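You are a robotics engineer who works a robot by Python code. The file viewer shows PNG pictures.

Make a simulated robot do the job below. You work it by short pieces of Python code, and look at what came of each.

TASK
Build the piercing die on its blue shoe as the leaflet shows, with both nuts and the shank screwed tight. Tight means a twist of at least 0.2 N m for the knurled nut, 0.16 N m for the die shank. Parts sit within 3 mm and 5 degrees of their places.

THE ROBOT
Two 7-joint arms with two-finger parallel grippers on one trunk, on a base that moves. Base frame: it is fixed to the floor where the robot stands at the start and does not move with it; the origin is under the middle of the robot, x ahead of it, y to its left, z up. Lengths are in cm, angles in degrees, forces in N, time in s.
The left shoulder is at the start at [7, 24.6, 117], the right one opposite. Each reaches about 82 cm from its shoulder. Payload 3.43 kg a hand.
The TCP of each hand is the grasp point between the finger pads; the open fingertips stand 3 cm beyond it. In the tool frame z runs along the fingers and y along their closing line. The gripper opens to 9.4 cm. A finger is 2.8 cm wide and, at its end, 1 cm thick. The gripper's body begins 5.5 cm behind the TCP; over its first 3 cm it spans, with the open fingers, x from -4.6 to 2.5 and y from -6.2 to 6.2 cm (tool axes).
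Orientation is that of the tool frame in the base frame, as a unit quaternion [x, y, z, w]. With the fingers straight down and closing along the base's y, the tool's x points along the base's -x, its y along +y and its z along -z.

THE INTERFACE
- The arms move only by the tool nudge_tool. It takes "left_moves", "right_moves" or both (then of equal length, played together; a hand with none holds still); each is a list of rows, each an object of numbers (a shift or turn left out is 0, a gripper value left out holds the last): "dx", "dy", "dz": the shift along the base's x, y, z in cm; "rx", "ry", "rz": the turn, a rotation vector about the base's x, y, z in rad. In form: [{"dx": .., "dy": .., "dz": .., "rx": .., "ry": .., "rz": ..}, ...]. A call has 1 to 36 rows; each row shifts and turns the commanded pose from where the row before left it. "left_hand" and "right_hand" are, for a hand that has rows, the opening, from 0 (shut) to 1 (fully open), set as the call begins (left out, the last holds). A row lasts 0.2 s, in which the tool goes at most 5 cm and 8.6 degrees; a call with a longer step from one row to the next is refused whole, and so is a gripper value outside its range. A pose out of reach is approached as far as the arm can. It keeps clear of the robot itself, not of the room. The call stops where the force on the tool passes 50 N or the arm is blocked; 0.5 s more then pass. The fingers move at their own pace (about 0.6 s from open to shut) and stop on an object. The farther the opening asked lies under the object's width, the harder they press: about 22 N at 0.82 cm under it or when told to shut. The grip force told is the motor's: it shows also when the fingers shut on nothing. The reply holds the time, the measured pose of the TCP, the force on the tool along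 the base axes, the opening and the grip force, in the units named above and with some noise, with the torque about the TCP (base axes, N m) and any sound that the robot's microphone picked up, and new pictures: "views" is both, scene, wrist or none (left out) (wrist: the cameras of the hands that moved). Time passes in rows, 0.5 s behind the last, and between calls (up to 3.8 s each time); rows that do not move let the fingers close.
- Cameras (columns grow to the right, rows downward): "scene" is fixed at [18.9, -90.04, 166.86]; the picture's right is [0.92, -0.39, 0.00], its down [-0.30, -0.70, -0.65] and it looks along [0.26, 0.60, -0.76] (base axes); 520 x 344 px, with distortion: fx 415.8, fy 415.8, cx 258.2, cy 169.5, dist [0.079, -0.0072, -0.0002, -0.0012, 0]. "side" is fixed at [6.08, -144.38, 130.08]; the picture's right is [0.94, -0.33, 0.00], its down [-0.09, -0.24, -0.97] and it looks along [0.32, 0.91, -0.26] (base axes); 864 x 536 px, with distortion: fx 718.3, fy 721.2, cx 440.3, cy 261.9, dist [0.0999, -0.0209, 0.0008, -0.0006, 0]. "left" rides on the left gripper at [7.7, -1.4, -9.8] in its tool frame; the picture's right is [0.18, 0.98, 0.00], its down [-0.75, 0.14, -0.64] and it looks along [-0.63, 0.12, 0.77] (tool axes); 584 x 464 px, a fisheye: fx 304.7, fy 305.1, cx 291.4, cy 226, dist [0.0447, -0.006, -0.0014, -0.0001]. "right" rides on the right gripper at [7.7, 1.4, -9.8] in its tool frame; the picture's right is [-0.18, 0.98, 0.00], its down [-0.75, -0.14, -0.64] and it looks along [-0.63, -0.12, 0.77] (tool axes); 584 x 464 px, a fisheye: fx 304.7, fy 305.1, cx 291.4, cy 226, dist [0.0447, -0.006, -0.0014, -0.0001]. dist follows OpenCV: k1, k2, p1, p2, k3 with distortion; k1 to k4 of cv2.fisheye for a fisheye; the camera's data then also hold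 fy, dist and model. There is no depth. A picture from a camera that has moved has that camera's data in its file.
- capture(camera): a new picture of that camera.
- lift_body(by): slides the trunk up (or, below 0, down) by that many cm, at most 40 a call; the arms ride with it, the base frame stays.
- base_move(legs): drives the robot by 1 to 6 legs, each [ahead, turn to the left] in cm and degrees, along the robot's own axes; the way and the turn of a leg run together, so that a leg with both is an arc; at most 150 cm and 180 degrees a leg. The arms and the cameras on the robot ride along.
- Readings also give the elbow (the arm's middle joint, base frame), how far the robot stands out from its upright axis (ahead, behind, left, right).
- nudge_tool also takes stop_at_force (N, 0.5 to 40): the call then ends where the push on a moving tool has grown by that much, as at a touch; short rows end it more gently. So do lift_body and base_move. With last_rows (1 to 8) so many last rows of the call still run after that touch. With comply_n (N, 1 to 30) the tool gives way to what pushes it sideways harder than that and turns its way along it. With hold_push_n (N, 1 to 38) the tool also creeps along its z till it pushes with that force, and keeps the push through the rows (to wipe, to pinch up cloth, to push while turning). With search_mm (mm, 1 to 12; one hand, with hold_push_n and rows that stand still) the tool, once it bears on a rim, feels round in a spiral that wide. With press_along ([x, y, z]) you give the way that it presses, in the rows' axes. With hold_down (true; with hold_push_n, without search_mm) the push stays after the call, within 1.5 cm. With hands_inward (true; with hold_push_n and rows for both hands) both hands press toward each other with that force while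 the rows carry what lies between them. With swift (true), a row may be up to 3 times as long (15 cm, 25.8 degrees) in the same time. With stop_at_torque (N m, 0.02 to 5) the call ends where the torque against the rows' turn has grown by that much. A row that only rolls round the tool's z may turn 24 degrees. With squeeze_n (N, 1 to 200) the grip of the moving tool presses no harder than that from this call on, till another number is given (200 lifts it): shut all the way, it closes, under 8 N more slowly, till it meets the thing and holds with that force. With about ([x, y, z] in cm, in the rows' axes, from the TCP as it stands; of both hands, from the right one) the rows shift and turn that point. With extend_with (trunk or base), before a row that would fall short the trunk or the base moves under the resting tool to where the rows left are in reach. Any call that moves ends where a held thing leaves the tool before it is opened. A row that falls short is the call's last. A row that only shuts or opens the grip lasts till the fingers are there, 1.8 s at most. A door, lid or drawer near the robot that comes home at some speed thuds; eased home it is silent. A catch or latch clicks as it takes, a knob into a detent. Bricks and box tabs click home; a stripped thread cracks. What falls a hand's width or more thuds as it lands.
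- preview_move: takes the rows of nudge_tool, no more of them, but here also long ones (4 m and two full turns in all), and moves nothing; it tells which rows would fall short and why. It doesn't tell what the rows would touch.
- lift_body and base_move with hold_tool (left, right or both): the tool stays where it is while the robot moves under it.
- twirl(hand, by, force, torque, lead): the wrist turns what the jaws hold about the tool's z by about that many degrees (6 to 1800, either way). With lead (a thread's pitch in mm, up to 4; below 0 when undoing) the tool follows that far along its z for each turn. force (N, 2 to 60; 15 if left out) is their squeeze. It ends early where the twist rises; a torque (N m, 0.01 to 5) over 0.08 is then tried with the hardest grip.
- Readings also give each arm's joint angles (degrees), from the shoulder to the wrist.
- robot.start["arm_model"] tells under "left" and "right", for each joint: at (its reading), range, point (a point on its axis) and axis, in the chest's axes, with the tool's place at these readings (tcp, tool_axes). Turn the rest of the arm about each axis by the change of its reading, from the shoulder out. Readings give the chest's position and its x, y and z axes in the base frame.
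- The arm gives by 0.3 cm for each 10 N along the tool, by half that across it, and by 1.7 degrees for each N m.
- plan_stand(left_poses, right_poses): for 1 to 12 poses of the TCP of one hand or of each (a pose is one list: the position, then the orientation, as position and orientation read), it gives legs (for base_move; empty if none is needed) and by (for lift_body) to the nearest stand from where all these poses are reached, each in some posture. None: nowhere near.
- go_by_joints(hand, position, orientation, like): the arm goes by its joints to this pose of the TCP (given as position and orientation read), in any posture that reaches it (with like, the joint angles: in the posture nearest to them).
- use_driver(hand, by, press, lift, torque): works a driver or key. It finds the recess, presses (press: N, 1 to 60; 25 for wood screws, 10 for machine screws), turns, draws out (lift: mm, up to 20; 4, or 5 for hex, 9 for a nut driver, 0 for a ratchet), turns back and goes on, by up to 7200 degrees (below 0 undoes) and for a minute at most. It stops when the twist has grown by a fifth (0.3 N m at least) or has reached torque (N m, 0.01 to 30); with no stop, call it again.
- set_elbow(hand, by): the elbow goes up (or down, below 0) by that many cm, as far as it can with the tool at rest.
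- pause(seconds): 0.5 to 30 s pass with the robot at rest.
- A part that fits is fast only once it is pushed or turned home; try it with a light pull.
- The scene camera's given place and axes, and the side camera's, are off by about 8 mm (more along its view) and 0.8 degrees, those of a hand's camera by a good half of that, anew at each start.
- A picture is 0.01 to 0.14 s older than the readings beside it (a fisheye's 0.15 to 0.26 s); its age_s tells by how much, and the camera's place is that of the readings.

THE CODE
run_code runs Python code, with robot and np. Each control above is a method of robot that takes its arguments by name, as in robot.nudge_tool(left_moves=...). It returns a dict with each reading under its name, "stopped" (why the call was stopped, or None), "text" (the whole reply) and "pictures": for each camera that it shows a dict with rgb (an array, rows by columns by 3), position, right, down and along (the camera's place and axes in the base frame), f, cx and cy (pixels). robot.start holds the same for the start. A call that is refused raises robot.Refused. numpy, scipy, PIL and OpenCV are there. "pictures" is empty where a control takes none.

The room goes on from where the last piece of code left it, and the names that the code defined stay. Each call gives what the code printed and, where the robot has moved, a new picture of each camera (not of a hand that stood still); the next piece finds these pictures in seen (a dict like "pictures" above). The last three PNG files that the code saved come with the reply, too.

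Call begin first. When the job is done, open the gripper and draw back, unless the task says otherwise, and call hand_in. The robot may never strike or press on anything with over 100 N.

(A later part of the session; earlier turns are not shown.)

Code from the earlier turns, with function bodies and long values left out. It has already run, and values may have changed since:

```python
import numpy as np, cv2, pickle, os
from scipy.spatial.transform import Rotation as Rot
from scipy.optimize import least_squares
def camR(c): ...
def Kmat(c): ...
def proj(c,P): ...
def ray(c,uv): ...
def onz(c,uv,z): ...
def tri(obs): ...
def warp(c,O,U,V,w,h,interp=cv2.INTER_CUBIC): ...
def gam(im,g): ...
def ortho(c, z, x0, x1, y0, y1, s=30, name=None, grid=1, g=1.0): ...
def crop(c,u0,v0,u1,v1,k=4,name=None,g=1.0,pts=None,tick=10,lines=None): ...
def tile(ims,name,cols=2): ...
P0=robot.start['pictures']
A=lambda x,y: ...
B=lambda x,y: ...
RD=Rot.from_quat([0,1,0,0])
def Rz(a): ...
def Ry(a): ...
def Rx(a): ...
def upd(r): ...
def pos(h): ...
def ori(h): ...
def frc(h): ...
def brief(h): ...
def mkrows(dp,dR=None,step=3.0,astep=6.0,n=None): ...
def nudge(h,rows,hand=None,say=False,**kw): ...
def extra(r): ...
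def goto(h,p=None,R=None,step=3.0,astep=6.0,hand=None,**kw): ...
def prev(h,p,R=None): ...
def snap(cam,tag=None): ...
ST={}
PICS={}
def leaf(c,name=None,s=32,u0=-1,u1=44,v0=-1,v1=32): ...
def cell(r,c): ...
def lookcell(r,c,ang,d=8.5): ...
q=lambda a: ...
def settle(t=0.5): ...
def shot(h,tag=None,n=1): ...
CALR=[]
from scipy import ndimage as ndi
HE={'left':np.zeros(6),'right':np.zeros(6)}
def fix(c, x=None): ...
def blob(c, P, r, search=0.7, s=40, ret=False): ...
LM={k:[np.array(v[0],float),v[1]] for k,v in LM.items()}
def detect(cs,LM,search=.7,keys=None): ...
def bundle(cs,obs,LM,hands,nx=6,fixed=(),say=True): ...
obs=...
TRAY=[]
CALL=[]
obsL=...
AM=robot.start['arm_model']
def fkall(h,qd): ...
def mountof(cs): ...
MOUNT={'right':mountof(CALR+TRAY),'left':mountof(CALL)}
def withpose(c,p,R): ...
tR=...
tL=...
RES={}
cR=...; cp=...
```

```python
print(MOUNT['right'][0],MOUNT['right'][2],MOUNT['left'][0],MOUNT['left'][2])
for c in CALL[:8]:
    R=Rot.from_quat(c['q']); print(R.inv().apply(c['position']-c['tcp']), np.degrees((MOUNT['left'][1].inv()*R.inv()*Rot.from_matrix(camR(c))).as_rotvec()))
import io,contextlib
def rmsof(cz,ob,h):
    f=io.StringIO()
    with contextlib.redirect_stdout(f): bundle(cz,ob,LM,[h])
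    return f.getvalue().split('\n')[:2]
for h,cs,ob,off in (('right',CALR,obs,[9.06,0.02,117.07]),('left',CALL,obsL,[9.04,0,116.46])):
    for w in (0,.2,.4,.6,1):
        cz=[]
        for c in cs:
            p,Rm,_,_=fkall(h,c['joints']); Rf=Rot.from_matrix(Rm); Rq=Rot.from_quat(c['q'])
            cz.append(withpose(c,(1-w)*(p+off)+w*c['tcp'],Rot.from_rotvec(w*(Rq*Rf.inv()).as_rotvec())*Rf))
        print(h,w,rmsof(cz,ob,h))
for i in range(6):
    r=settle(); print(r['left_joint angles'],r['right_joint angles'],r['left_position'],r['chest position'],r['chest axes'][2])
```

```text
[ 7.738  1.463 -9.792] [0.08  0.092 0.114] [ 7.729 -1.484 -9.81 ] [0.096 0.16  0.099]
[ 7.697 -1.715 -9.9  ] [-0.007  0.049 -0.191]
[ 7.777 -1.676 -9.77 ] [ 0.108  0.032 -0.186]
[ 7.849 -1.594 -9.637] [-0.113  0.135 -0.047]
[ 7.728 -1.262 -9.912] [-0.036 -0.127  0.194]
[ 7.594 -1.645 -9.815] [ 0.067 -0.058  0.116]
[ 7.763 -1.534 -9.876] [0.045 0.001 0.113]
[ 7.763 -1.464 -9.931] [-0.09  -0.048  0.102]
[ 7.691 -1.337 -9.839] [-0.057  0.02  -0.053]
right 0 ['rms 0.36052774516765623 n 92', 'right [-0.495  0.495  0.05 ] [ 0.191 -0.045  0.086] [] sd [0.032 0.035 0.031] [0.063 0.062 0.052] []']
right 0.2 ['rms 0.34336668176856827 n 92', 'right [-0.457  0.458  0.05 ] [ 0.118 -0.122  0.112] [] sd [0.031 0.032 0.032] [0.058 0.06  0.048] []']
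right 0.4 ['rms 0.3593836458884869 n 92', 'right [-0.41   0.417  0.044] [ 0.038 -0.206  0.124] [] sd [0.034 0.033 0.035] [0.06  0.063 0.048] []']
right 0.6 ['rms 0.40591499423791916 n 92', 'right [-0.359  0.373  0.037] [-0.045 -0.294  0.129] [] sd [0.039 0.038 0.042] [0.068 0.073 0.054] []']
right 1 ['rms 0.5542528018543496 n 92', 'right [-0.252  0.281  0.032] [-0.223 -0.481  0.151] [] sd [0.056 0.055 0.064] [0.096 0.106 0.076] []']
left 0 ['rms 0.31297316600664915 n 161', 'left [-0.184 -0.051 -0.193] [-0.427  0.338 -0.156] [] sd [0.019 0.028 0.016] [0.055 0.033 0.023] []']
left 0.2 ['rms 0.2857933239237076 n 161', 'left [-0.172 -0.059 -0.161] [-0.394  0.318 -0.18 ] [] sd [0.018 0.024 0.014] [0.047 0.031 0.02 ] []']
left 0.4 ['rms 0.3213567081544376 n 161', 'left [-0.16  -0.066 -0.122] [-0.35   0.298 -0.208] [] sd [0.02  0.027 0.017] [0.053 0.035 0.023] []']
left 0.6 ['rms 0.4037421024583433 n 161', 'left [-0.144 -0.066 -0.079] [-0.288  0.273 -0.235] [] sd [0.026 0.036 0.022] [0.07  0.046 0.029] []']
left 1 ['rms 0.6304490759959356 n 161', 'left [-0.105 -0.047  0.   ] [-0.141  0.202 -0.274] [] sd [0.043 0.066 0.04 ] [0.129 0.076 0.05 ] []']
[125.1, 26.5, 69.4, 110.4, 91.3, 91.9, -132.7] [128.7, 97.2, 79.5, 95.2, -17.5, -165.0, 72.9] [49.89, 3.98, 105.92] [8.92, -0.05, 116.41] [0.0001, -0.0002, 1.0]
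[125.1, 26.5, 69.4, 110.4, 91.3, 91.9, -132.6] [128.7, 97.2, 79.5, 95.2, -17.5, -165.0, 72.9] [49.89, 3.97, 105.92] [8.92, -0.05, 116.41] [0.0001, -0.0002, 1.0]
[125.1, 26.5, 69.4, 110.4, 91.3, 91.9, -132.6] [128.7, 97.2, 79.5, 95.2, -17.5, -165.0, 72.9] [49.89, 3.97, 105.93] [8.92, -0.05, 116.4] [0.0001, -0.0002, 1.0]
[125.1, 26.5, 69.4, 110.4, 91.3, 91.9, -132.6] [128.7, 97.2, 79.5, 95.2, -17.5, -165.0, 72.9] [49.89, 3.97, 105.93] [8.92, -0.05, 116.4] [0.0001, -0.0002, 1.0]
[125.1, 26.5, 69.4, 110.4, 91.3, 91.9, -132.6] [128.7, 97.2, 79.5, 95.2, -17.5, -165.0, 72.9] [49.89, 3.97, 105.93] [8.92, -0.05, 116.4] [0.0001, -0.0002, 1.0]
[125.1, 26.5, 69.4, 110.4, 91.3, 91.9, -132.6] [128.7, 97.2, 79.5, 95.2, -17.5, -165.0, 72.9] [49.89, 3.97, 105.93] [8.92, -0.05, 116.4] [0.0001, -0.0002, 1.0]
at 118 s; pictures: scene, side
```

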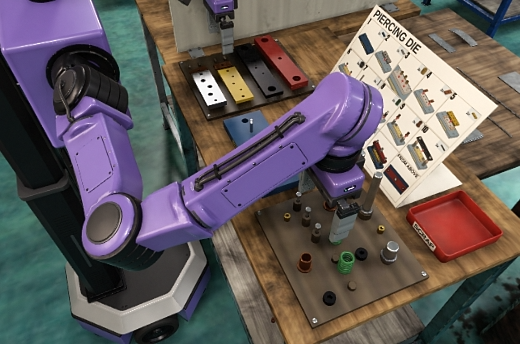

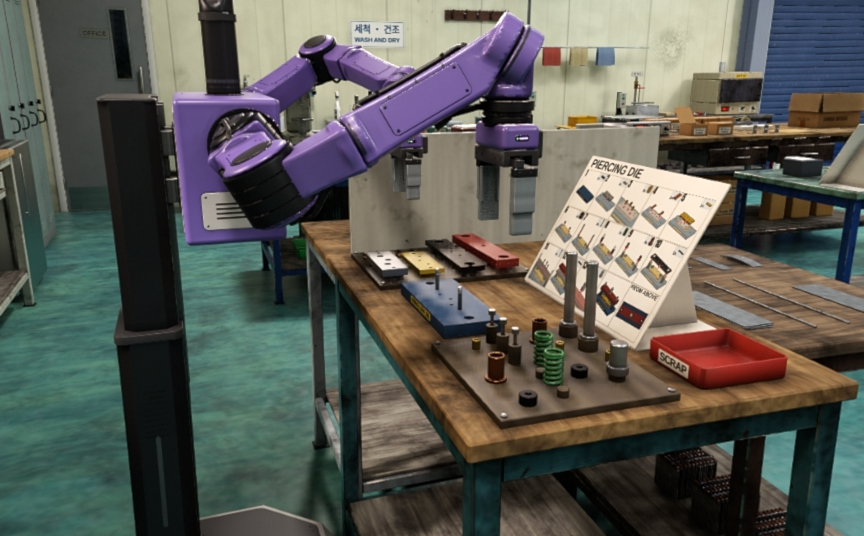

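```python
lib4 = r'''
SAMP=[]
def upd(r):
    for k,v in r.items():
        if k not in ('pictures',): ST[k]=v
    if 'chest position' in r:
        for h in ('left','right'):
            p=np.array(r[h+'_position']); last=[s for s in SAMP if s[0]==h]
            if not last or np.linalg.norm(last[-1][1]-p)>1.0:
                SAMP.append((h,p,p-fkall(h,r[h+'_joint angles'])[0],r['chest position'][2]))
    return r
def chest():
    cz=ST['chest position'][2]; S=SAMP[-200:]
    d=np.array([s[2] for s in S]); z=np.array([s[3] for s in S]); w=np.exp(-np.abs(z-cz)/0.05)
    return np.array([9.05,0.01,cz+np.sum(w*(d[:,2]-z))/(w.sum()+1)])
def blend(h,joints,tcp,q,ch,w=.2):
    p,Rm,_,_=fkall(h,joints); Rf=Rot.from_matrix(Rm); Rq=Rot.from_quat(q)
    return (1-w)*(p+ch)+w*np.array(tcp),Rot.from_rotvec(w*(Rq*Rf.inv()).as_rotvec())*Rf
def est(h): return blend(h,ST[h+'_joint angles'],ST[h+'_position'],ST[h+'_orientation'],chest())
def pos(h): return est(h)[0]
def ori(h): return est(h)[1]
def camat(c,p,R,x=None):
    mp,mR=MNT[c['cam']]; d=dict(c); d['position']=p+R.apply(mp); M=(R*mR).as_matrix()
    d['right'],d['down'],d['along']=M[:,0],M[:,1],M[:,2]; d['p']=np.array(p); d['R']=R
    return d
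def shot(h,tag=None,n=2,wait=0.5):
    if wait: settle(wait)
    cs=[robot.capture(camera=h)['pictures'][h] for i in range(n)]
    c=cs[0]; c['rgb']=np.mean([k['rgb'].astype(float) for k in cs],0).round().astype(np.uint8)
    c['cam']=h; c['tcp']=np.array(ST[h+'_position']); c['q']=np.array(ST[h+'_orientation']); c['w']=ST[h+'_width']; c['joints']=list(ST[h+'_joint angles'])
    c=camat(c,*est(h))
    if tag: PICS[tag]=c
    return c
def toolcam(c): return camat(c,np.zeros(3),Rot.identity())
def brief(h):
    e=(ori(h)*RD.inv()).as_euler('xyz',degrees=True)
    print(h,'p',pos(h),'e',np.round(e,2),'F',frc(h),'T',ST[h+'_wrist_torque'],'w',ST[h+'_width'],'g',ST[h+'_finger_force'],'J',ST[h+'_joint angles'],'elb z',ST[h+'_elbow'][2],'ch',ST['chest position'][2])
def fullba(cs,obs,LM,sp=.035,sr=.06,spx=.12,say=True):
    ks=sorted({o[1] for o in obs if sum(p[1]==o[1] for p in obs)>=3}); obs=[o for o in obs if o[1] in ks]
    hs=['left','right']; n=len(cs); byv=[[o for o in obs if o[0]==i] for i in range(n)]
    idx=[np.array([ks.index(o[1]) for o in b],int) for b in byv]; uvs=[np.array([o[2] for o in b]).reshape(-1,2) for b in byv]
    def cam(x,i):
        c=cs[i]; j=hs.index(c['cam'])*6; e=x[12+6*i:18+6*i]; mp,mR=MNT[c['cam']]
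        R=Rot.from_rotvec(np.radians(e[3:]))*c['R']; p=c['p']+e[:3]+np.cross(np.radians(e[3:]),-c['R'].apply([0,0,-8]))
        d=dict(c); d['position']=p+R.apply(mp+x[j:j+3]); M=(R*Rot.from_rotvec(np.radians(x[j+3:j+6]))*mR).as_matrix(); d['right'],d['down'],d['along']=M.T; d['p']=p; d['R']=R
        return d
    def f(x):
        L=x[12+6*n:].reshape(-1,3)
        return np.concatenate([((proj(cam(x,i),L[idx[i]])-uvs[i])/spx).ravel() for i in range(n) if len(idx[i])]+[(x[12:12+6*n].reshape(-1,6)/([sp]*3+[sr]*3)).ravel(),x[:12]/2])
    x0=np.r_[np.zeros(12+6*n),np.ravel([LM[k][0] for k in ks])]
    o=least_squares(f,x0,loss='soft_l1',f_scale=2,max_nfev=15); x=o.x
    sd=np.sqrt(np.diag(np.linalg.inv(o.jac.T@o.jac)))
    L=dict(zip(ks,x[12+6*n:].reshape(-1,3)))
    if say:
        print('px rms',o.fun[:2*len(obs)].std()*spx,'pose rms',x[12:12+6*n].reshape(-1,6).std(0))
        for j,h in enumerate(hs): print(h,x[6*j:6*j+6],'sd',sd[6*j:6*j+6])
        for k in ks: print(k,L[k],sum(ob[1]==k for ob in obs),round(np.median([ob[3] for ob in obs if ob[1]==k]),3))
    M={h:(MNT[h][0]+x[6*j:6*j+3],Rot.from_rotvec(np.radians(x[6*j+3:6*j+6]))*MNT[h][1]) for j,h in enumerate(hs)}
    return M,L,[cam(x,i) for i in range(n)]
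'''
open('lib4.py','w').write(lib4); exec(lib4)
HE={'left':np.zeros(6),'right':np.zeros(6)}
MNT={}
for h,x in (('right',[-0.457,0.458,0.05,0.118,-0.122,0.112]),('left',[-0.172,-0.059,-0.161,-0.394,0.318,-0.18])):
    mp,mR,_=MOUNT[h]; MNT[h]=(mp+mR.apply(x[:3]),mR*Rot.from_rotvec(np.radians(x[3:])))
for c in CALL: SAMP.append(('left',c['tcp'],c['tcp']-fkall('left',c['joints'])[0],116.41))
for c in TRAY: print(c['tcp']-fkall('right',c['joints'])[0],c['joints'])
CS=[camat(c,*blend('right',c['joints'],c['tcp'],c['q'],[9.05,.01,117.07])) for c in CALR]+[camat(c,*blend('left',c['joints'],c['tcp'],c['q'],[9.05,.01,116.46])) for c in CALL]
for k,v in dict(s1=[49.92,-18.6,87.58],s2=[50.9,-21.94,87.58],s3=[49.88,-25.25,87.58],sL=[50.47,-10.94,87.58],sR=[50.34,-32.93,87.58],w0=[45.55,-1.29,88.83],w1=[45.07,1.79,88.83],w2=[46.09,5.12,88.83],w3=[45.11,8.46,88.83],w4=[45.62,11.55,88.83],
   y0=[53.64,-1.96,88.24],y1=[54.17,1.12,88.24],y2=[53.2,4.47,88.24],y3=[54.23,7.79,88.24],y4=[53.75,10.86,88.24],k0=[62.5,-2.35,88.5]).items(): LM[k][0]=np.array(v)
OB=detect(CS,LM,.3)
M,L,CS2=fullba(CS,OB,LM)
r=upd(robot.set_elbow(hand='right',by=25)); brief('right'); print(r['stopped'])
ortho(CS2[11],88.5,40,76,-6,28,35,'a.png',g=.6)
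```

```text
[  9.045  -0.023 116.918] [155.1, 80.1, 39.8, 107.6, -32.4, -126.1, 68.8]
[  9.003  -0.179 116.907] [153.6, 88.1, 37.4, 86.4, -44.4, -126.4, 42.2]
[  9.107   0.004 116.932] [130.5, 59.7, 40.8, 56.7, -31.5, -109.7, 24.0]
[  9.079  -0.01  116.752] [140.7, 58.7, 37.9, 78.9, -30.9, -108.0, 43.2]
[  9.009   0.04  116.317] [144.4, 104.5, 48.3, 118.7, -44.5, -134.9, 68.6]
[  9.122  -0.101 116.34 ] [146.6, 106.9, 51.0, 99.3, -48.9, -138.4, 48.8]
px rms 0.054315753167228205 pose rms [0.018 0.02  0.047 0.025 0.023 0.044]
left [-0.06   0.026 -0.061  0.041  0.127 -0.001] sd [0.022 0.017 0.046 0.029 0.043 0.049]
right [-0.049  0.054 -0.031  0.137  0.079 -0.049] sd [0.026 0.025 0.047 0.042 0.046 0.05 ]
k0 [62.487 -2.313 88.501] 10 1.218
s1 [ 49.934 -18.597  87.561] 20 0.328
s2 [ 50.908 -21.934  87.563] 21 0.326
s3 [ 49.886 -25.253  87.565] 20 0.326
sL [ 50.486 -10.925  87.56 ] 18 0.895
sR [ 50.334 -32.928  87.566] 11 0.885
w0 [45.545 -1.274 88.848] 17 0.398
w1 [45.063  1.797 88.854] 16 0.707
w2 [46.086  5.125 88.857] 16 0.705
w3 [45.108  8.459 88.866] 14 0.704
w4 [45.633 11.527 88.85 ] 7 0.392
y0 [53.613 -1.947 88.265] 20 0.4
y1 [54.148  1.126 88.258] 20 0.323
y2 [53.179  4.468 88.255] 17 0.324
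y3 [54.21   7.789 88.267] 17 0.32
y4 [53.736 10.862 88.268] 16 0.403
right p [ 45.048 -57.895 112.265] e [-0.19  0.23 -0.19] F [ 0.1 -0.6 -0.1] T [0.03, 0.0, 0.03] w 9.4 g 0.0 J [47.5, 105.6, 146.9, 95.1, -29.9, -131.7, 44.7] elb z 122.02 ch 116.39
None
at 121 s; pictures: scene, side, a.png
```

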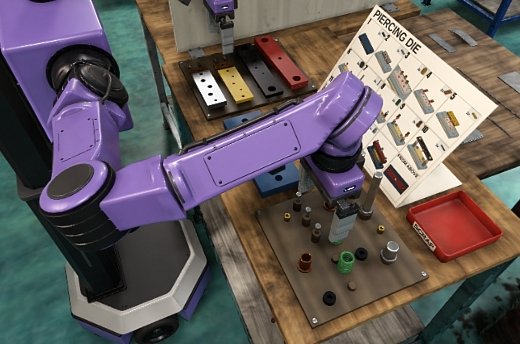

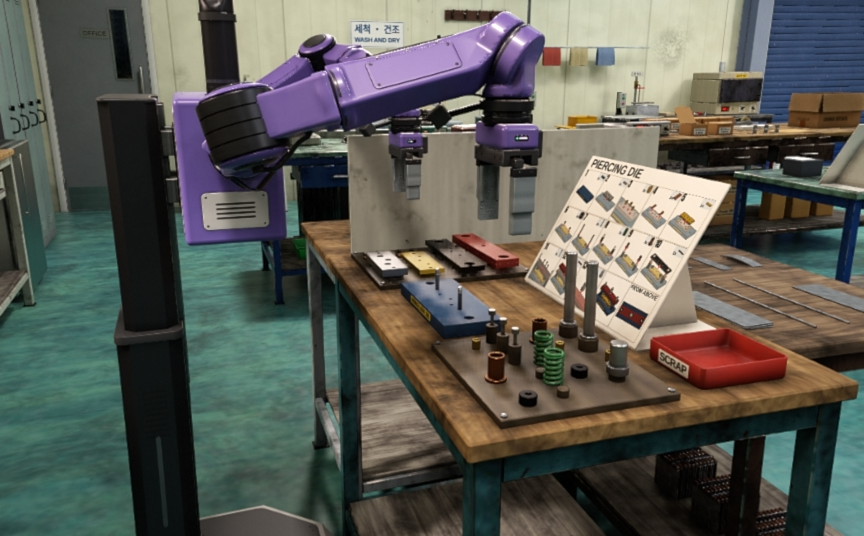

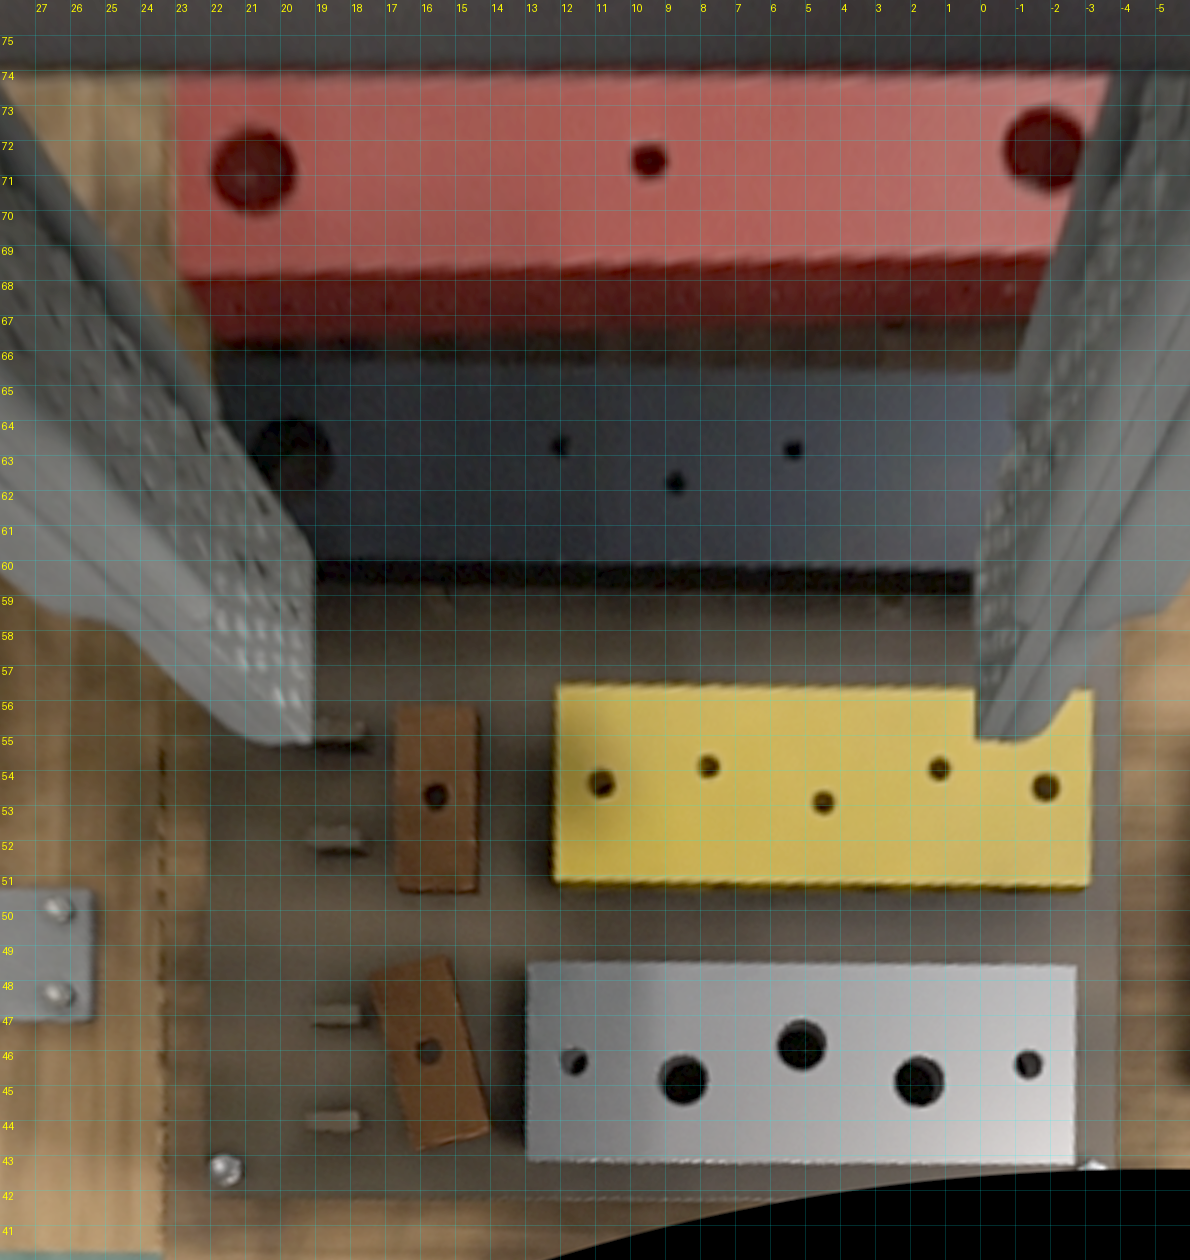

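```python
MNT=M
for k in L: LM[k][0]=L[k]
def ik(h,p,R,q0,w=None):
    ch=chest(); rng=np.array(AM[h]['range']); q0=np.array(q0,float); w=np.ones(7) if w is None else np.array(w,float)
    def f(q):
        pp,Rm,_,_=fkall(h,q); return np.r_[(pp+ch-p)*10,np.degrees((Rot.from_matrix(Rm)*R.inv()).as_rotvec())*10,(q-q0)*0.01*w]
    o=least_squares(f,np.clip(q0,rng[:,0]+3,rng[:,1]-3),bounds=(rng[:,0]+1,rng[:,1]-1))
    return np.round(o.x,1),round(float(np.abs(o.fun[:6]).max()/10),3),np.round(fkall(h,o.x)[2][3]+ch,1)
for p in ([45,-58,112],[45,-62,89],[62,-61,92],[64,-42,108],[50,-11,108],[50,-22,91],[50,-22,104]):
    for q0 in ([130,40,50,110,-40,-90,80],[125,26,69,110,91,92,-133],[160,0,-20,110,30,-70,0]):
        print(p,*ik('right',np.array(p,float),RD,q0))
```

```text
[45, -58, 112] [ 124.5   97.6   83.1   95.2  -19.7 -162.    69.8] 0.0 [ 15.5 -53.7 115.6]
[45, -58, 112] [ 169.    44.3  -13.7  116.1   99.6   60.1 -171. ] 14.391 [ 22.7 -45.3 135.7]
[45, -58, 112] [169.   17.2 -45.4  95.3  17.2 -76.5 -24.4] 0.0 [ 23.2 -35.2 142.6]
[45, -62, 89] [120.6 104.   52.9  91.  -66.6 -99.7  20.5] 0.0 [ 12.9 -53.3 112.5]
[45, -62, 89] [ 165.9   56.2  -35.4  113.7   90.    37.7 -171. ] 8.617 [ 21.9 -49.6 130.1]
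[45, -62, 89] [144.4  39.  -38.7  91.1   8.2 -44.4 -38.5] 0.0 [ 30.3 -44.2 132.4]
[62, -61, 92] [105.5  62.   49.7  51.1 -40.9 -88.8   9.5] 0.0 [ 31.6 -49.1 118.8]
[62, -61, 92] [ 141.    57.6    2.5   97.    90.    53.6 -171. ] 11.102 [ 28.2 -49.  126.7]
[62, -61, 92] [116.5  32.7 -20.9  51.1  26.2 -71.9 -20.9] 0.0 [ 38.6 -41.1 124.6]
[64, -42, 108] [ 130.    56.7   49.7   78.6  -34.  -108.3   48.9] 0.0 [ 30.9 -47.6 126.4]
[64, -42, 108] [ 146.5   52.3   27.5  101.9   90.    84.  -171. ] 6.993 [ 28.6 -46.7 130.6]
[64, -42, 108] [144.4   7.5 -20.8  78.6  28.7 -77.6  -2.1] 0.0 [ 34.9 -29.4 138.1]
[50, -11, 108] [138.8  35.7  57.1 116.4 -28.9 -89.   90.6] 0.0 [ 33.7 -39.5 134.2]
[50, -11, 108] [ 130.7   39.2   65.6  116.4   90.    96.2 -141.2] 0.0 [ 35.1 -40.8 131.3]
[50, -11, 108] [169.    0.6  23.8 116.4  10.9 -63.1  44. ] 0.0 [ 24.2 -23.7 144.3]
[50, -22, 91] [122.7  54.1  42.6 124.2 -63.8 -74.9  82. ] 0.0 [ 32.9 -46.9 124.7]
[50, -22, 91] [ 119.9   55.8   45.9  124.2   71.8   77.5 -140.6] 0.0 [ 32.7 -47.3 123.6]
[50, -22, 91] [148.4 -11.3   0.3 124.2  30.1 -29.4  -6.9] 0.0 [ 33.4 -18.9 139.1]
[50, -22, 104] [140.1  56.5  47.5 124.1 -39.7 -93.4  83.2] 0.0 [ 29.  -47.5 128.8]
[50, -22, 104] [ 134.6   58.9   53.6  124.1   80.1   97.5 -153.1] 0.0 [ 29.4 -48.2 127.1]
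[50, -22, 104] [169.    5.2   6.7 124.1   5.3 -53.4  25.9] 0.001 [ 24.4 -26.9 144.2]
at 121 s; pictures: none, as the robot has not moved
```

```python
qq,err,el=ik('right',np.array([46,-52,113.]),RD,[160,35,0,100,0,-85,10]); print(qq,err,el)
r=upd(robot.go_by_joints(hand='right',position=[46,-52,113],orientation=[0,1,0,0],like=[float(v) for v in qq])); print(extra(r)); brief('right')
TR2=[camat(c,*blend('right',c['joints'],c['tcp'],c['q'],[9.05,.01,z])) for c,z in zip(TRAY,[116.93,116.92,116.9,116.75,116.35,116.35])]
ortho(TR2[0],86.3,40,70,-69,-37,35,'a.png',g=.8)
ortho(TR2[1],86.3,40,70,-69,-37,35,'b.png',g=.8)
```

```text
[169.    6.8 -43.  103.4  24.  -75.5 -23.5] 0.0 [ 23.6 -30.  144. ]

right p [ 46.047 -52.026 113.025] e [ 0.02 -0.1  -0.01] F [-0.3 -0.4  0. ] T [0.02, 0.01, -0.01] w 9.4 g 0.1 J [168.2, 6.0, -43.7, 103.4, 25.5, -75.4, -24.7] elb z 143.79 ch 116.43
at 126 s; pictures: scene, right, side, a.png, b.png
```

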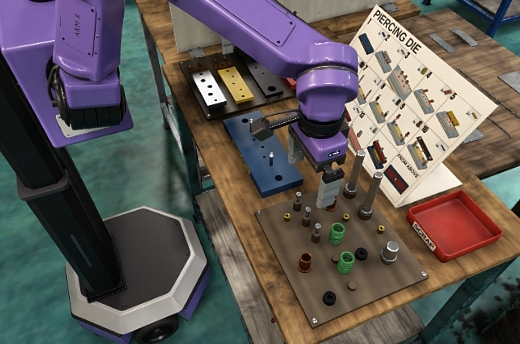

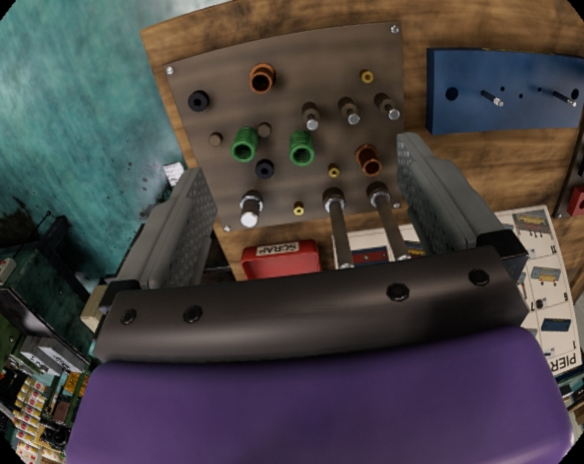

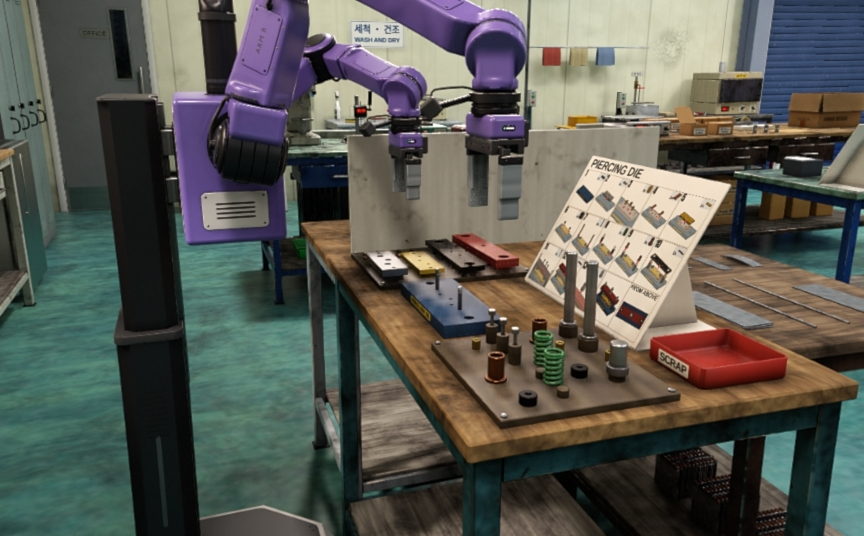

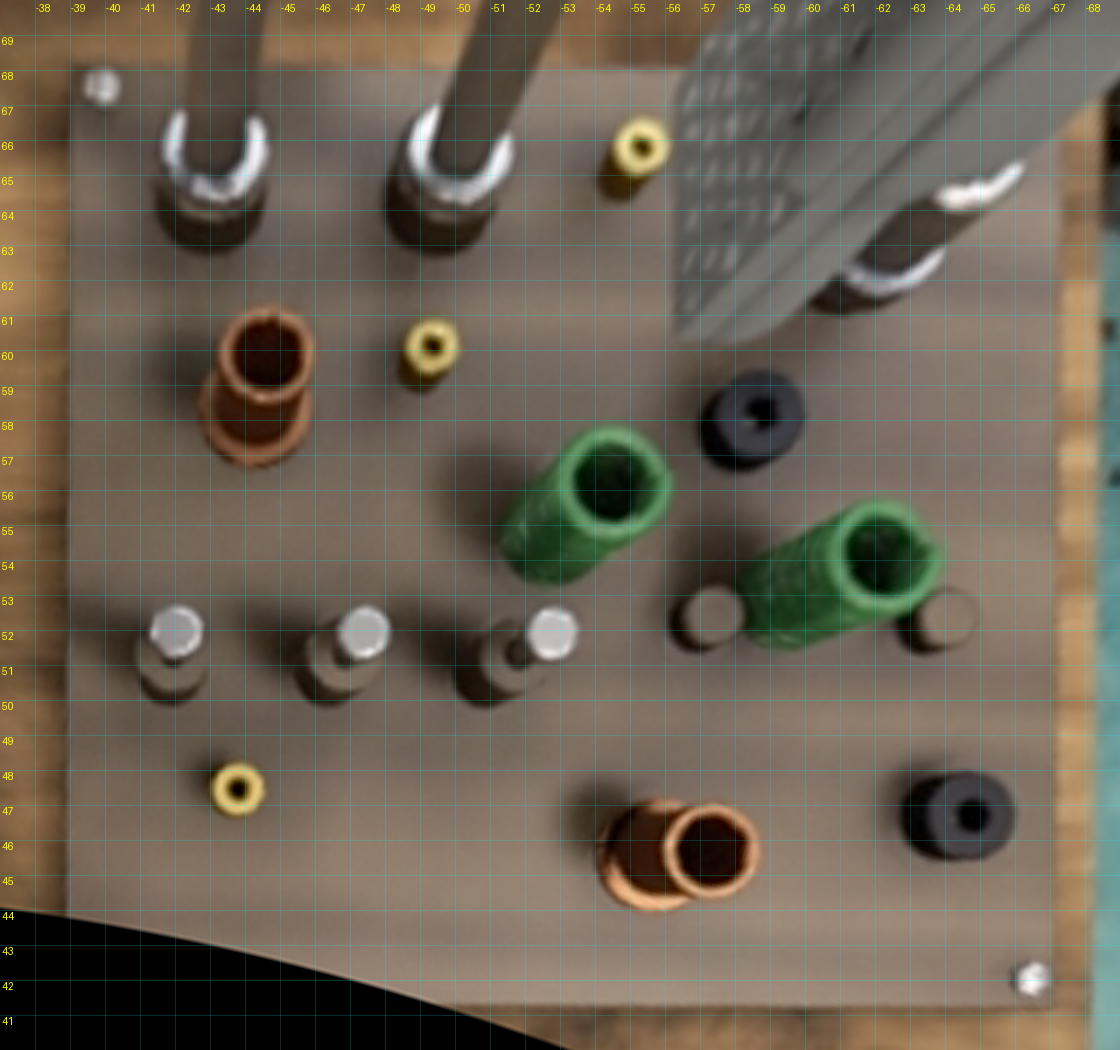

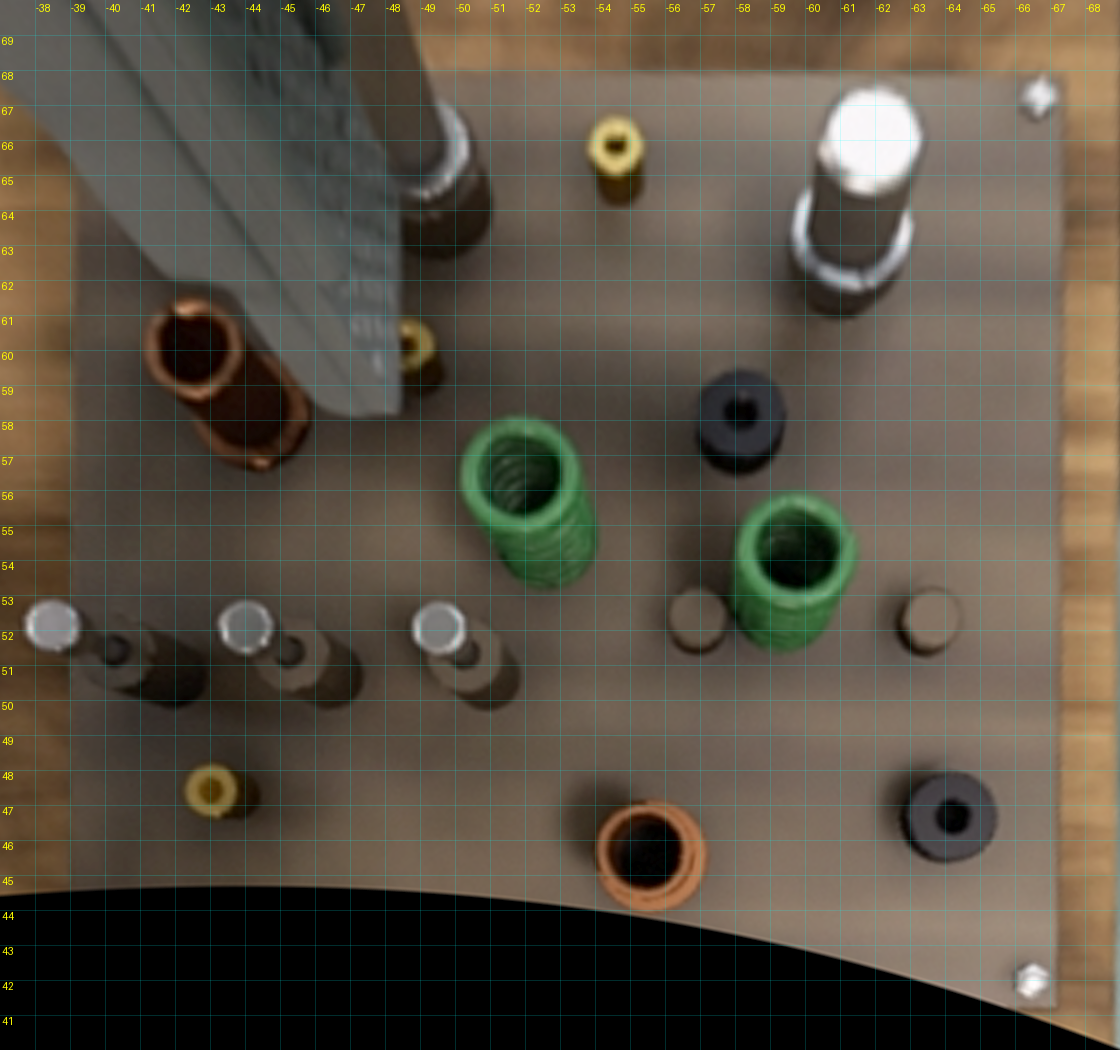

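```python
o2w=lambda i,j:np.array([70-j/35,-37-i/35,86.3])
PT={}
for k,a,b in (('bt1',(238,789),(211,790)),('bt2',(432,346),(408,345)),('bt3',(642,147),(616,146)),('nut1',(971,815),(953,817)),('nut2',(761,412),(741,412)),('bush1',(712,850),(645,852)),('bush2',(268,353),(194,348)),
  ('spr1',(613,482),(520,473)),('spr2',(884,556),(796,550)),('pun1',(176,631),(53,625)),('pun2',(365,632),(246,627)),('pun3',(553,633),(439,628)),('peg1',(714,615),(698,618)),('peg2',(946,617),(932,617))):
    P,e=tri([(TR2[0],proj(TR2[0],o2w(*a))),(TR2[1],proj(TR2[1],o2w(*b)))]); PT[k]=P; print(k,P,e)
t2=lambda x,y,i:np.array([(x-876*(i%2)+.5)/1.5-.5,(y-435*(i//2)+.5)/1.5-.5])
for k,ob in (('pil1',[(0,468,381),(2,762,644),(3,1395,659)]),('pil2',[(0,366,393),(3,1261,682)]),('shank',[(1,1305,314),(2,394,591),(3,1106,627)])):
    P,e=tri([(TR2[i],t2(x,y,i)) for i,x,y in ob]); PT[k]=P; print(k,P,e)
lib5=r'''
def circ(P,r,n=48,R=None):
    a=np.linspace(0,2*np.pi,n+1); v=np.stack([r*np.cos(a),r*np.sin(a),0*a],1)
    return np.asarray(P,float)+(v if R is None else R.apply(v))
def show(c,P,half=3,k=None,circs=(),pts=None,g=.8,name=None,size=560,lines=()):
    P=np.asarray(P,float); uv=proj(c,P); d=np.linalg.norm(P-c['position']); h=max(12,int(half*c['f']/d))
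    if k is None: k=max(1,int(round(size/(2*h))))
    L=[proj(c,circ(*q)) for q in circs]+[proj(c,np.array(l,float)) for l in lines]
    return crop(c,uv[0]-h,uv[1]-h,uv[0]+h,uv[1]+h,k,name,g,None if pts is None else proj(c,np.array(pts,float)),10,L)
def edgeoff(c,Pts,Nrm,w,sign=0,chan=None,sig=0.6):
    # for 3D points and 3D unit normals: offset (cm) along the normal of the strongest edge, and its strength
    im=c['rgb'].astype(np.float32); t=np.linspace(-w,w,41)
    Q=Pts[:,None,:]+Nrm[:,None,:]*t[None,:,None]; uv=proj(c,Q)
    chs=[im[...,k] for k in range(3)] if chan is None else [im@np.array(chan,np.float32)]
    V=np.stack([ndi.map_coordinates(ndi.gaussian_filter(ch,sig),[uv[...,1],uv[...,0]],order=3,mode='nearest') for ch in chs],-1)
    G=np.gradient(V,axis=1)/np.linalg.norm(np.gradient(uv,axis=1),axis=-1)[...,None]
    G=np.linalg.norm(G,axis=-1) if sign==0 else sign*G.sum(-1)/np.sqrt(G.shape[-1])
    i=G.argmax(1); ok=(i>0)&(i<40); i=np.clip(i,1,39); n=np.arange(len(i))
    a,b,cc=G[n,i-1],G[n,i],G[n,i+1]; off=t[i]+(t[1]-t[0])*np.clip(.5*(a-cc)/(a-2*b+cc-1e-9),-1,1)
    H,W=im.shape[:2]; u=uv[:,20]; ok&=(u[:,0]>2)&(u[:,0]<W-3)&(u[:,1]>2)&(u[:,1]<H-3)
    return off,np.where(ok,b,0)
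def fitcirc(cs,P,r,free='xyr',w=0.2,sign=0,chan=None,arc=None,thr=3,its=3,say=True,n=60):
    # level circle seen in the views cs; arc: (from,to) in degrees about the way that points away from the camera
    x=np.r_[P,r].astype(float); ix=['xyzr'.index(k) for k in free]
    for it in range(its):
        data=[]
        for c in cs:
            v=x[:3]-c['position']; a0=np.arctan2(v[1],v[0])
            a=np.linspace(0,2*np.pi,n,endpoint=False) if arc is None else a0+np.concatenate([np.radians(np.arange(q[0],q[1],360/n)) for q in (arc if isinstance(arc,list) else [arc])])
            N=np.stack([np.cos(a),np.sin(a),0*a],1); off,s=edgeoff(c,x[:3]+x[3]*N,N,w*(1 if it==0 else .7),sign,chan); m=s>thr
            data.append((c,ray(c,proj(c,(x[:3]+(x[3]+off[:,None])*N)[m]))))
        def f(y):
            z=x.copy(); z[ix]=y; o=[]
            for c,v in data:
                Q=c['position']+v*((z[2]-c['position'][2])/v[:,2])[:,None]; o.append(np.hypot(Q[:,0]-z[0],Q[:,1]-z[1])-z[3])
            return np.concatenate(o)
        o=least_squares(f,x[ix],loss='cauchy',f_scale=.02); x[ix]=o.x
    if say: print('   circle',x,'n',len(o.fun),'mad %.3f'%np.median(np.abs(o.fun)))
    return x
'''
open('lib5.py','w').write(lib5); exec(lib5)
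ims=[]
for k,r,vs,sg,ch in (('bt1',.67,(0,4,5),-1,None),('bt2',.67,(0,2,3,4),-1,None),('bt3',.67,(0,1,2,3),-1,None),('bush1',.9,(0,1,4,5),1,None),('bush2',.9,(0,2,3,4),1,None),('spr1',.95,(0,1,3,4),1,None),('spr2',.95,(0,1,5),1,None),('pun1',.55,(0,1,4,5),-1,None),('pun2',.55,(0,1,4),-1,None),('pun3',.55,(0,1,4),-1,None),('pil1',.8,(0,2,3),-1,None),('pil2',.8,(0,3),-1,None),('shank',1.15,(1,2,3),-1,None),('nut1',.42,(0,1,4,5),1,None),('nut2',.42,(0,1,2,3),1,None)):
    print(k,end=''); x=fitcirc([TR2[i] for i in vs],PT[k],r,'xyzr',.22,sg,ch,thr=1.5); PT[k]=x[:3]
    ims.append(show(TR2[vs[-1]],x[:3],2.6,circs=[(x[:3],x[3])],size=340))
tile(ims,'a.png',5)
```

```text
bt1 [ 47.316 -43.685  87.701] [[-0.0, -0.2], [0.0, 0.2]]
bt2 [ 59.491 -49.019  87.598] [[-0.0, -0.2], [0.0, 0.3]]
bt3 [ 64.847 -54.718  87.743] [[-0.0, -0.3], [-0.0, 0.4]]
nut1 [ 46.611 -63.95   87.432] [[-0.1, -0.3], [0.1, 0.3]]
nut2 [ 57.728 -58.126  87.462] [[-0.0, -0.3], [0.0, 0.3]]
bush1 [ 45.56  -55.61   89.906] [[-0.1, -0.3], [0.1, 0.4]]
bush2 [ 58.251 -44.269  89.865] [[-0.0, -0.5], [0.0, 0.5]]
spr1 [ 54.617 -52.657  90.974] [[-0.0, -0.1], [0.0, 0.1]]
spr2 [ 52.762 -59.295  91.029] [[-0.0, -0.2], [0.0, 0.3]]
pun1 [ 50.781 -41.869  91.699] [[-0.0, -0.2], [0.0, 0.2]]
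pun2 [ 50.734 -46.399  91.749] [[-0.0, -0.3], [0.0, 0.3]]
pun3 [ 50.707 -50.904  91.762] [[-0.1, -0.3], [0.0, 0.3]]
peg1 [ 52.159 -56.946  87.222] [[-0.1, -0.5], [0.1, 0.6]]
peg2 [ 52.156 -63.432  87.176] [[-0.0, -0.1], [0.0, 0.1]]
pil1 [ 64.254 -43.012 100.505] [[-0.1, -0.2], [0.1, 0.2], [-0.0, 0.0]]
pil2 [ 64.354 -49.525 100.359] [[0.3, 0.0], [-0.3, -0.1]]
shank [ 62.219 -60.978  91.506] [[0.2, 0.3], [-0.6, -0.6], [0.4, 0.2]]
bt1   circle [ 47.357 -43.705  87.62    0.678] n 180 mad 0.011
bt2   circle [ 59.47  -49.04   87.695   0.683] n 240 mad 0.018
bt3   circle [ 64.891 -54.728  87.72    0.683] n 240 mad 0.021
bush1   circle [ 45.564 -55.607  89.912   0.952] n 240 mad 0.019
bush2   circle [ 58.259 -44.29   89.859   0.93 ] n 240 mad 0.020
spr1   circle [ 54.582 -52.668  91.074   1.027] n 226 mad 0.023
spr2   circle [ 52.795 -59.336  90.915   1.017] n 175 mad 0.024
pun1   circle [ 50.799 -41.881  91.677   0.604] n 240 mad 0.020
pun2   circle [ 50.737 -46.397  91.745   0.595] n 180 mad 0.021
pun3   circle [ 50.698 -50.901  91.786   0.591] n 180 mad 0.019
pil1   circle [ 64.324 -42.94  100.482   0.847] n 156 mad 0.029
pil2   circle [ 64.263 -49.436 100.556   0.857] n 106 mad 0.042
shank   circle [ 62.164 -60.966  91.637   1.157] n 168 mad 0.042
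nut1   circle [ 46.616 -63.904  87.559   0.466] n 240 mad 0.018
nut2   circle [ 57.692 -58.131  87.495   0.483] n 225 mad 0.024
at 126 s; pictures: a.png
```

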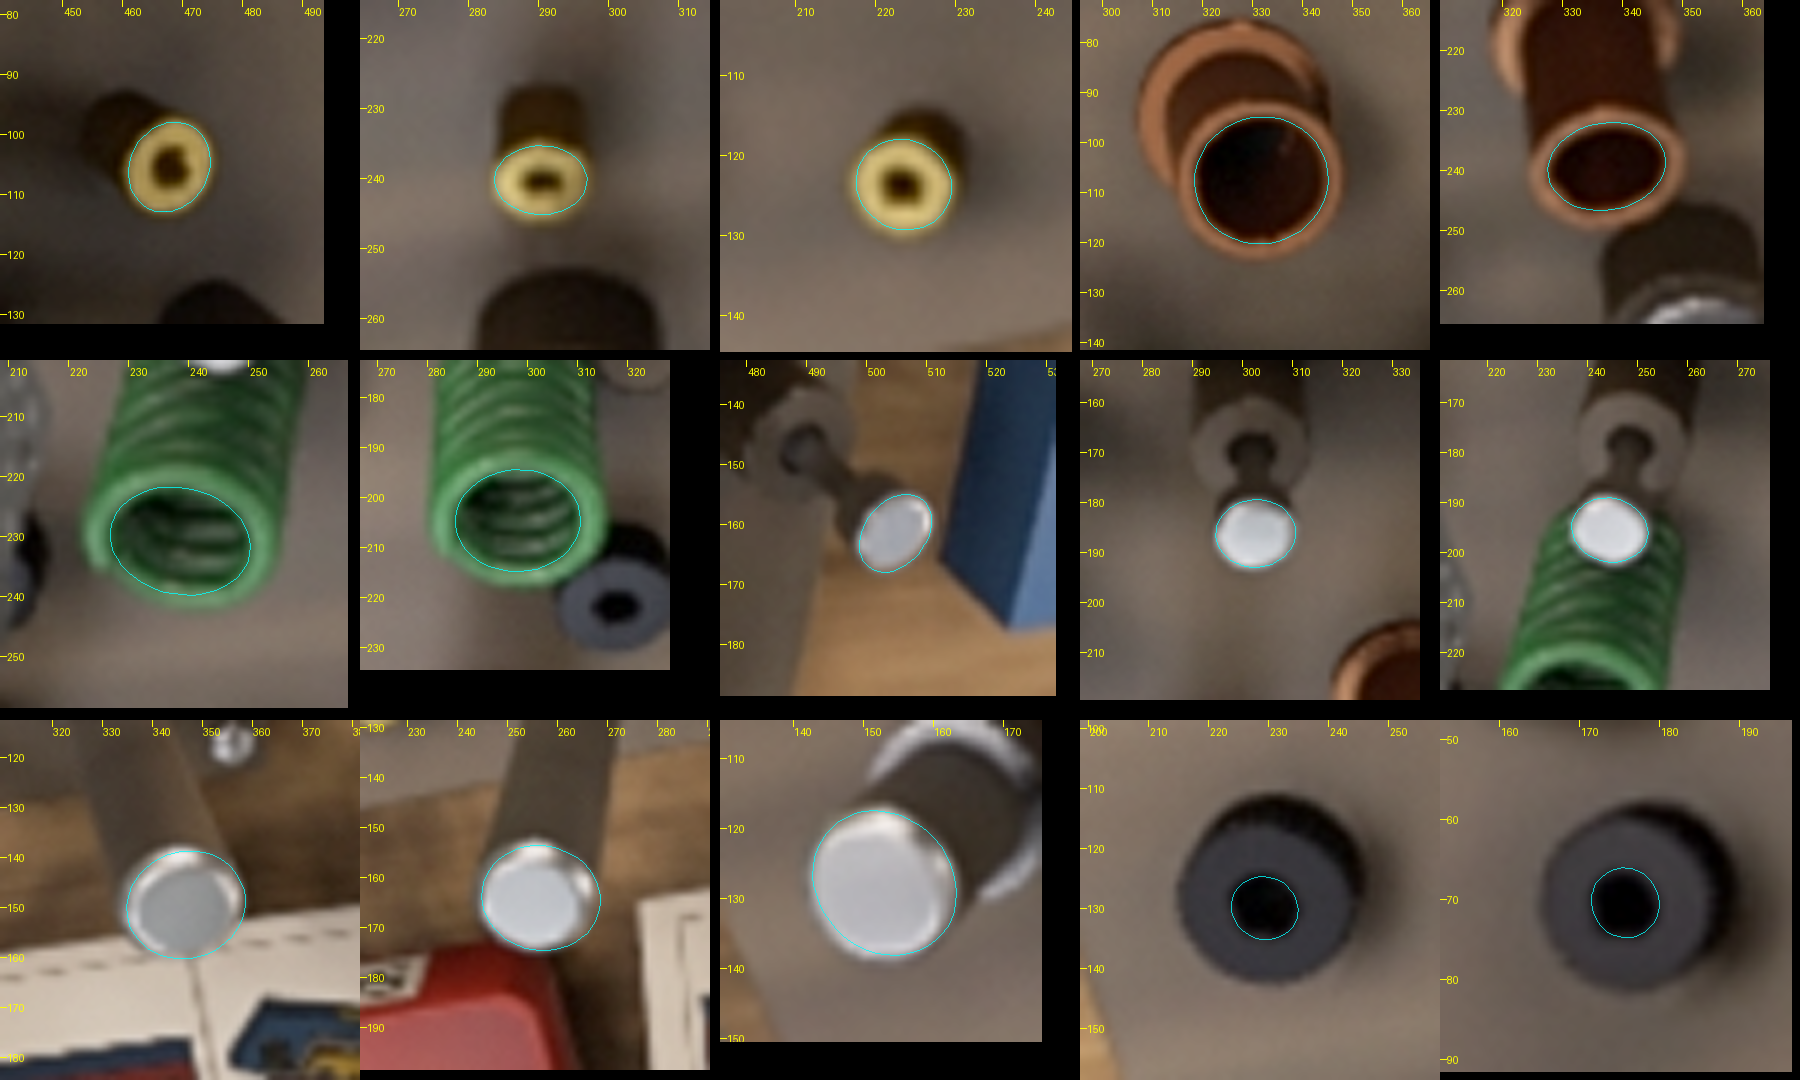

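```python
def aim(h,T,d,yaw,pitch,px=(292,110)):
    # tool pose whose camera sees point T at pixel px from distance d; tool pitched forward, then yawed
    R=Rz(yaw)*Ry(-pitch)*RD; c=toolcam(dict(P0[h],cam=h)); v=ray(c,px)
    return np.asarray(T,float)-R.apply(c['position']+v*d),R
r=goto('left',[52,-5,104],Rz(90)*RD,hand=0.2); brief('left')
p,R=aim('right',[52,-5,103],27,70,60); print(p); prev('right',p,R)
goto('right',[48,-35,113],Rz(30)*Ry(-20)*RD); r=goto('right',p,R); brief('right')
c1=shot('right'); c2=shot('left')
pl,Rl=est('left')
pts=[pl+Rl.apply([x,y,z]) for x in (-1.4,1.4) for y in (-.94,.94) for z in (3,0)]+[pl]
show(c1,pl,9,pts=pts,name='a.png',size=1100,g=.7)
tc=toolcam(c2); show(tc,[0,0,0],5,pts=[[x,y,z] for x in (-1.4,1.4) for y in (-.94,.94) for z in (3,0)]+[[0,0,0],[0,0,3]],name='b.png',size=1000)
```

```text
left p [ 51.972  -4.993 103.997] e [ 0.04 -0.33 90.14] F [-0.3 -1.  -0.4] T [-0.02, 0.0, -0.03] w 1.94 g 0.0 J [120.0, 8.3, 70.3, 93.7, 93.1, 90.0, -40.2] elb z 129.92 ch 116.43
[ 46.677 -17.873 110.062]
right hand would fall short: row 9, 10, 11, 12 (row 9: the arm would meet the robot's body; short by 2.0 cm and 5.0 degrees; another posture of the arm reaches the last pose; with extend_with the robot looks for a place from which the rows are in reach)
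right p [ 47.612 -38.481 112.974] e [  1.03 -15.93  23.44] F [-0.3 -0.1 -0.5] T [-0.01, 0.0, -0.02] w 9.4 g 0.0 J [169.9, -19.6, -42.3, 124.1, 62.0, -73.0, -64.2] elb z 143.84 ch 116.48
at 133 s; pictures: scene, right, left, side, a.png, b.png
```

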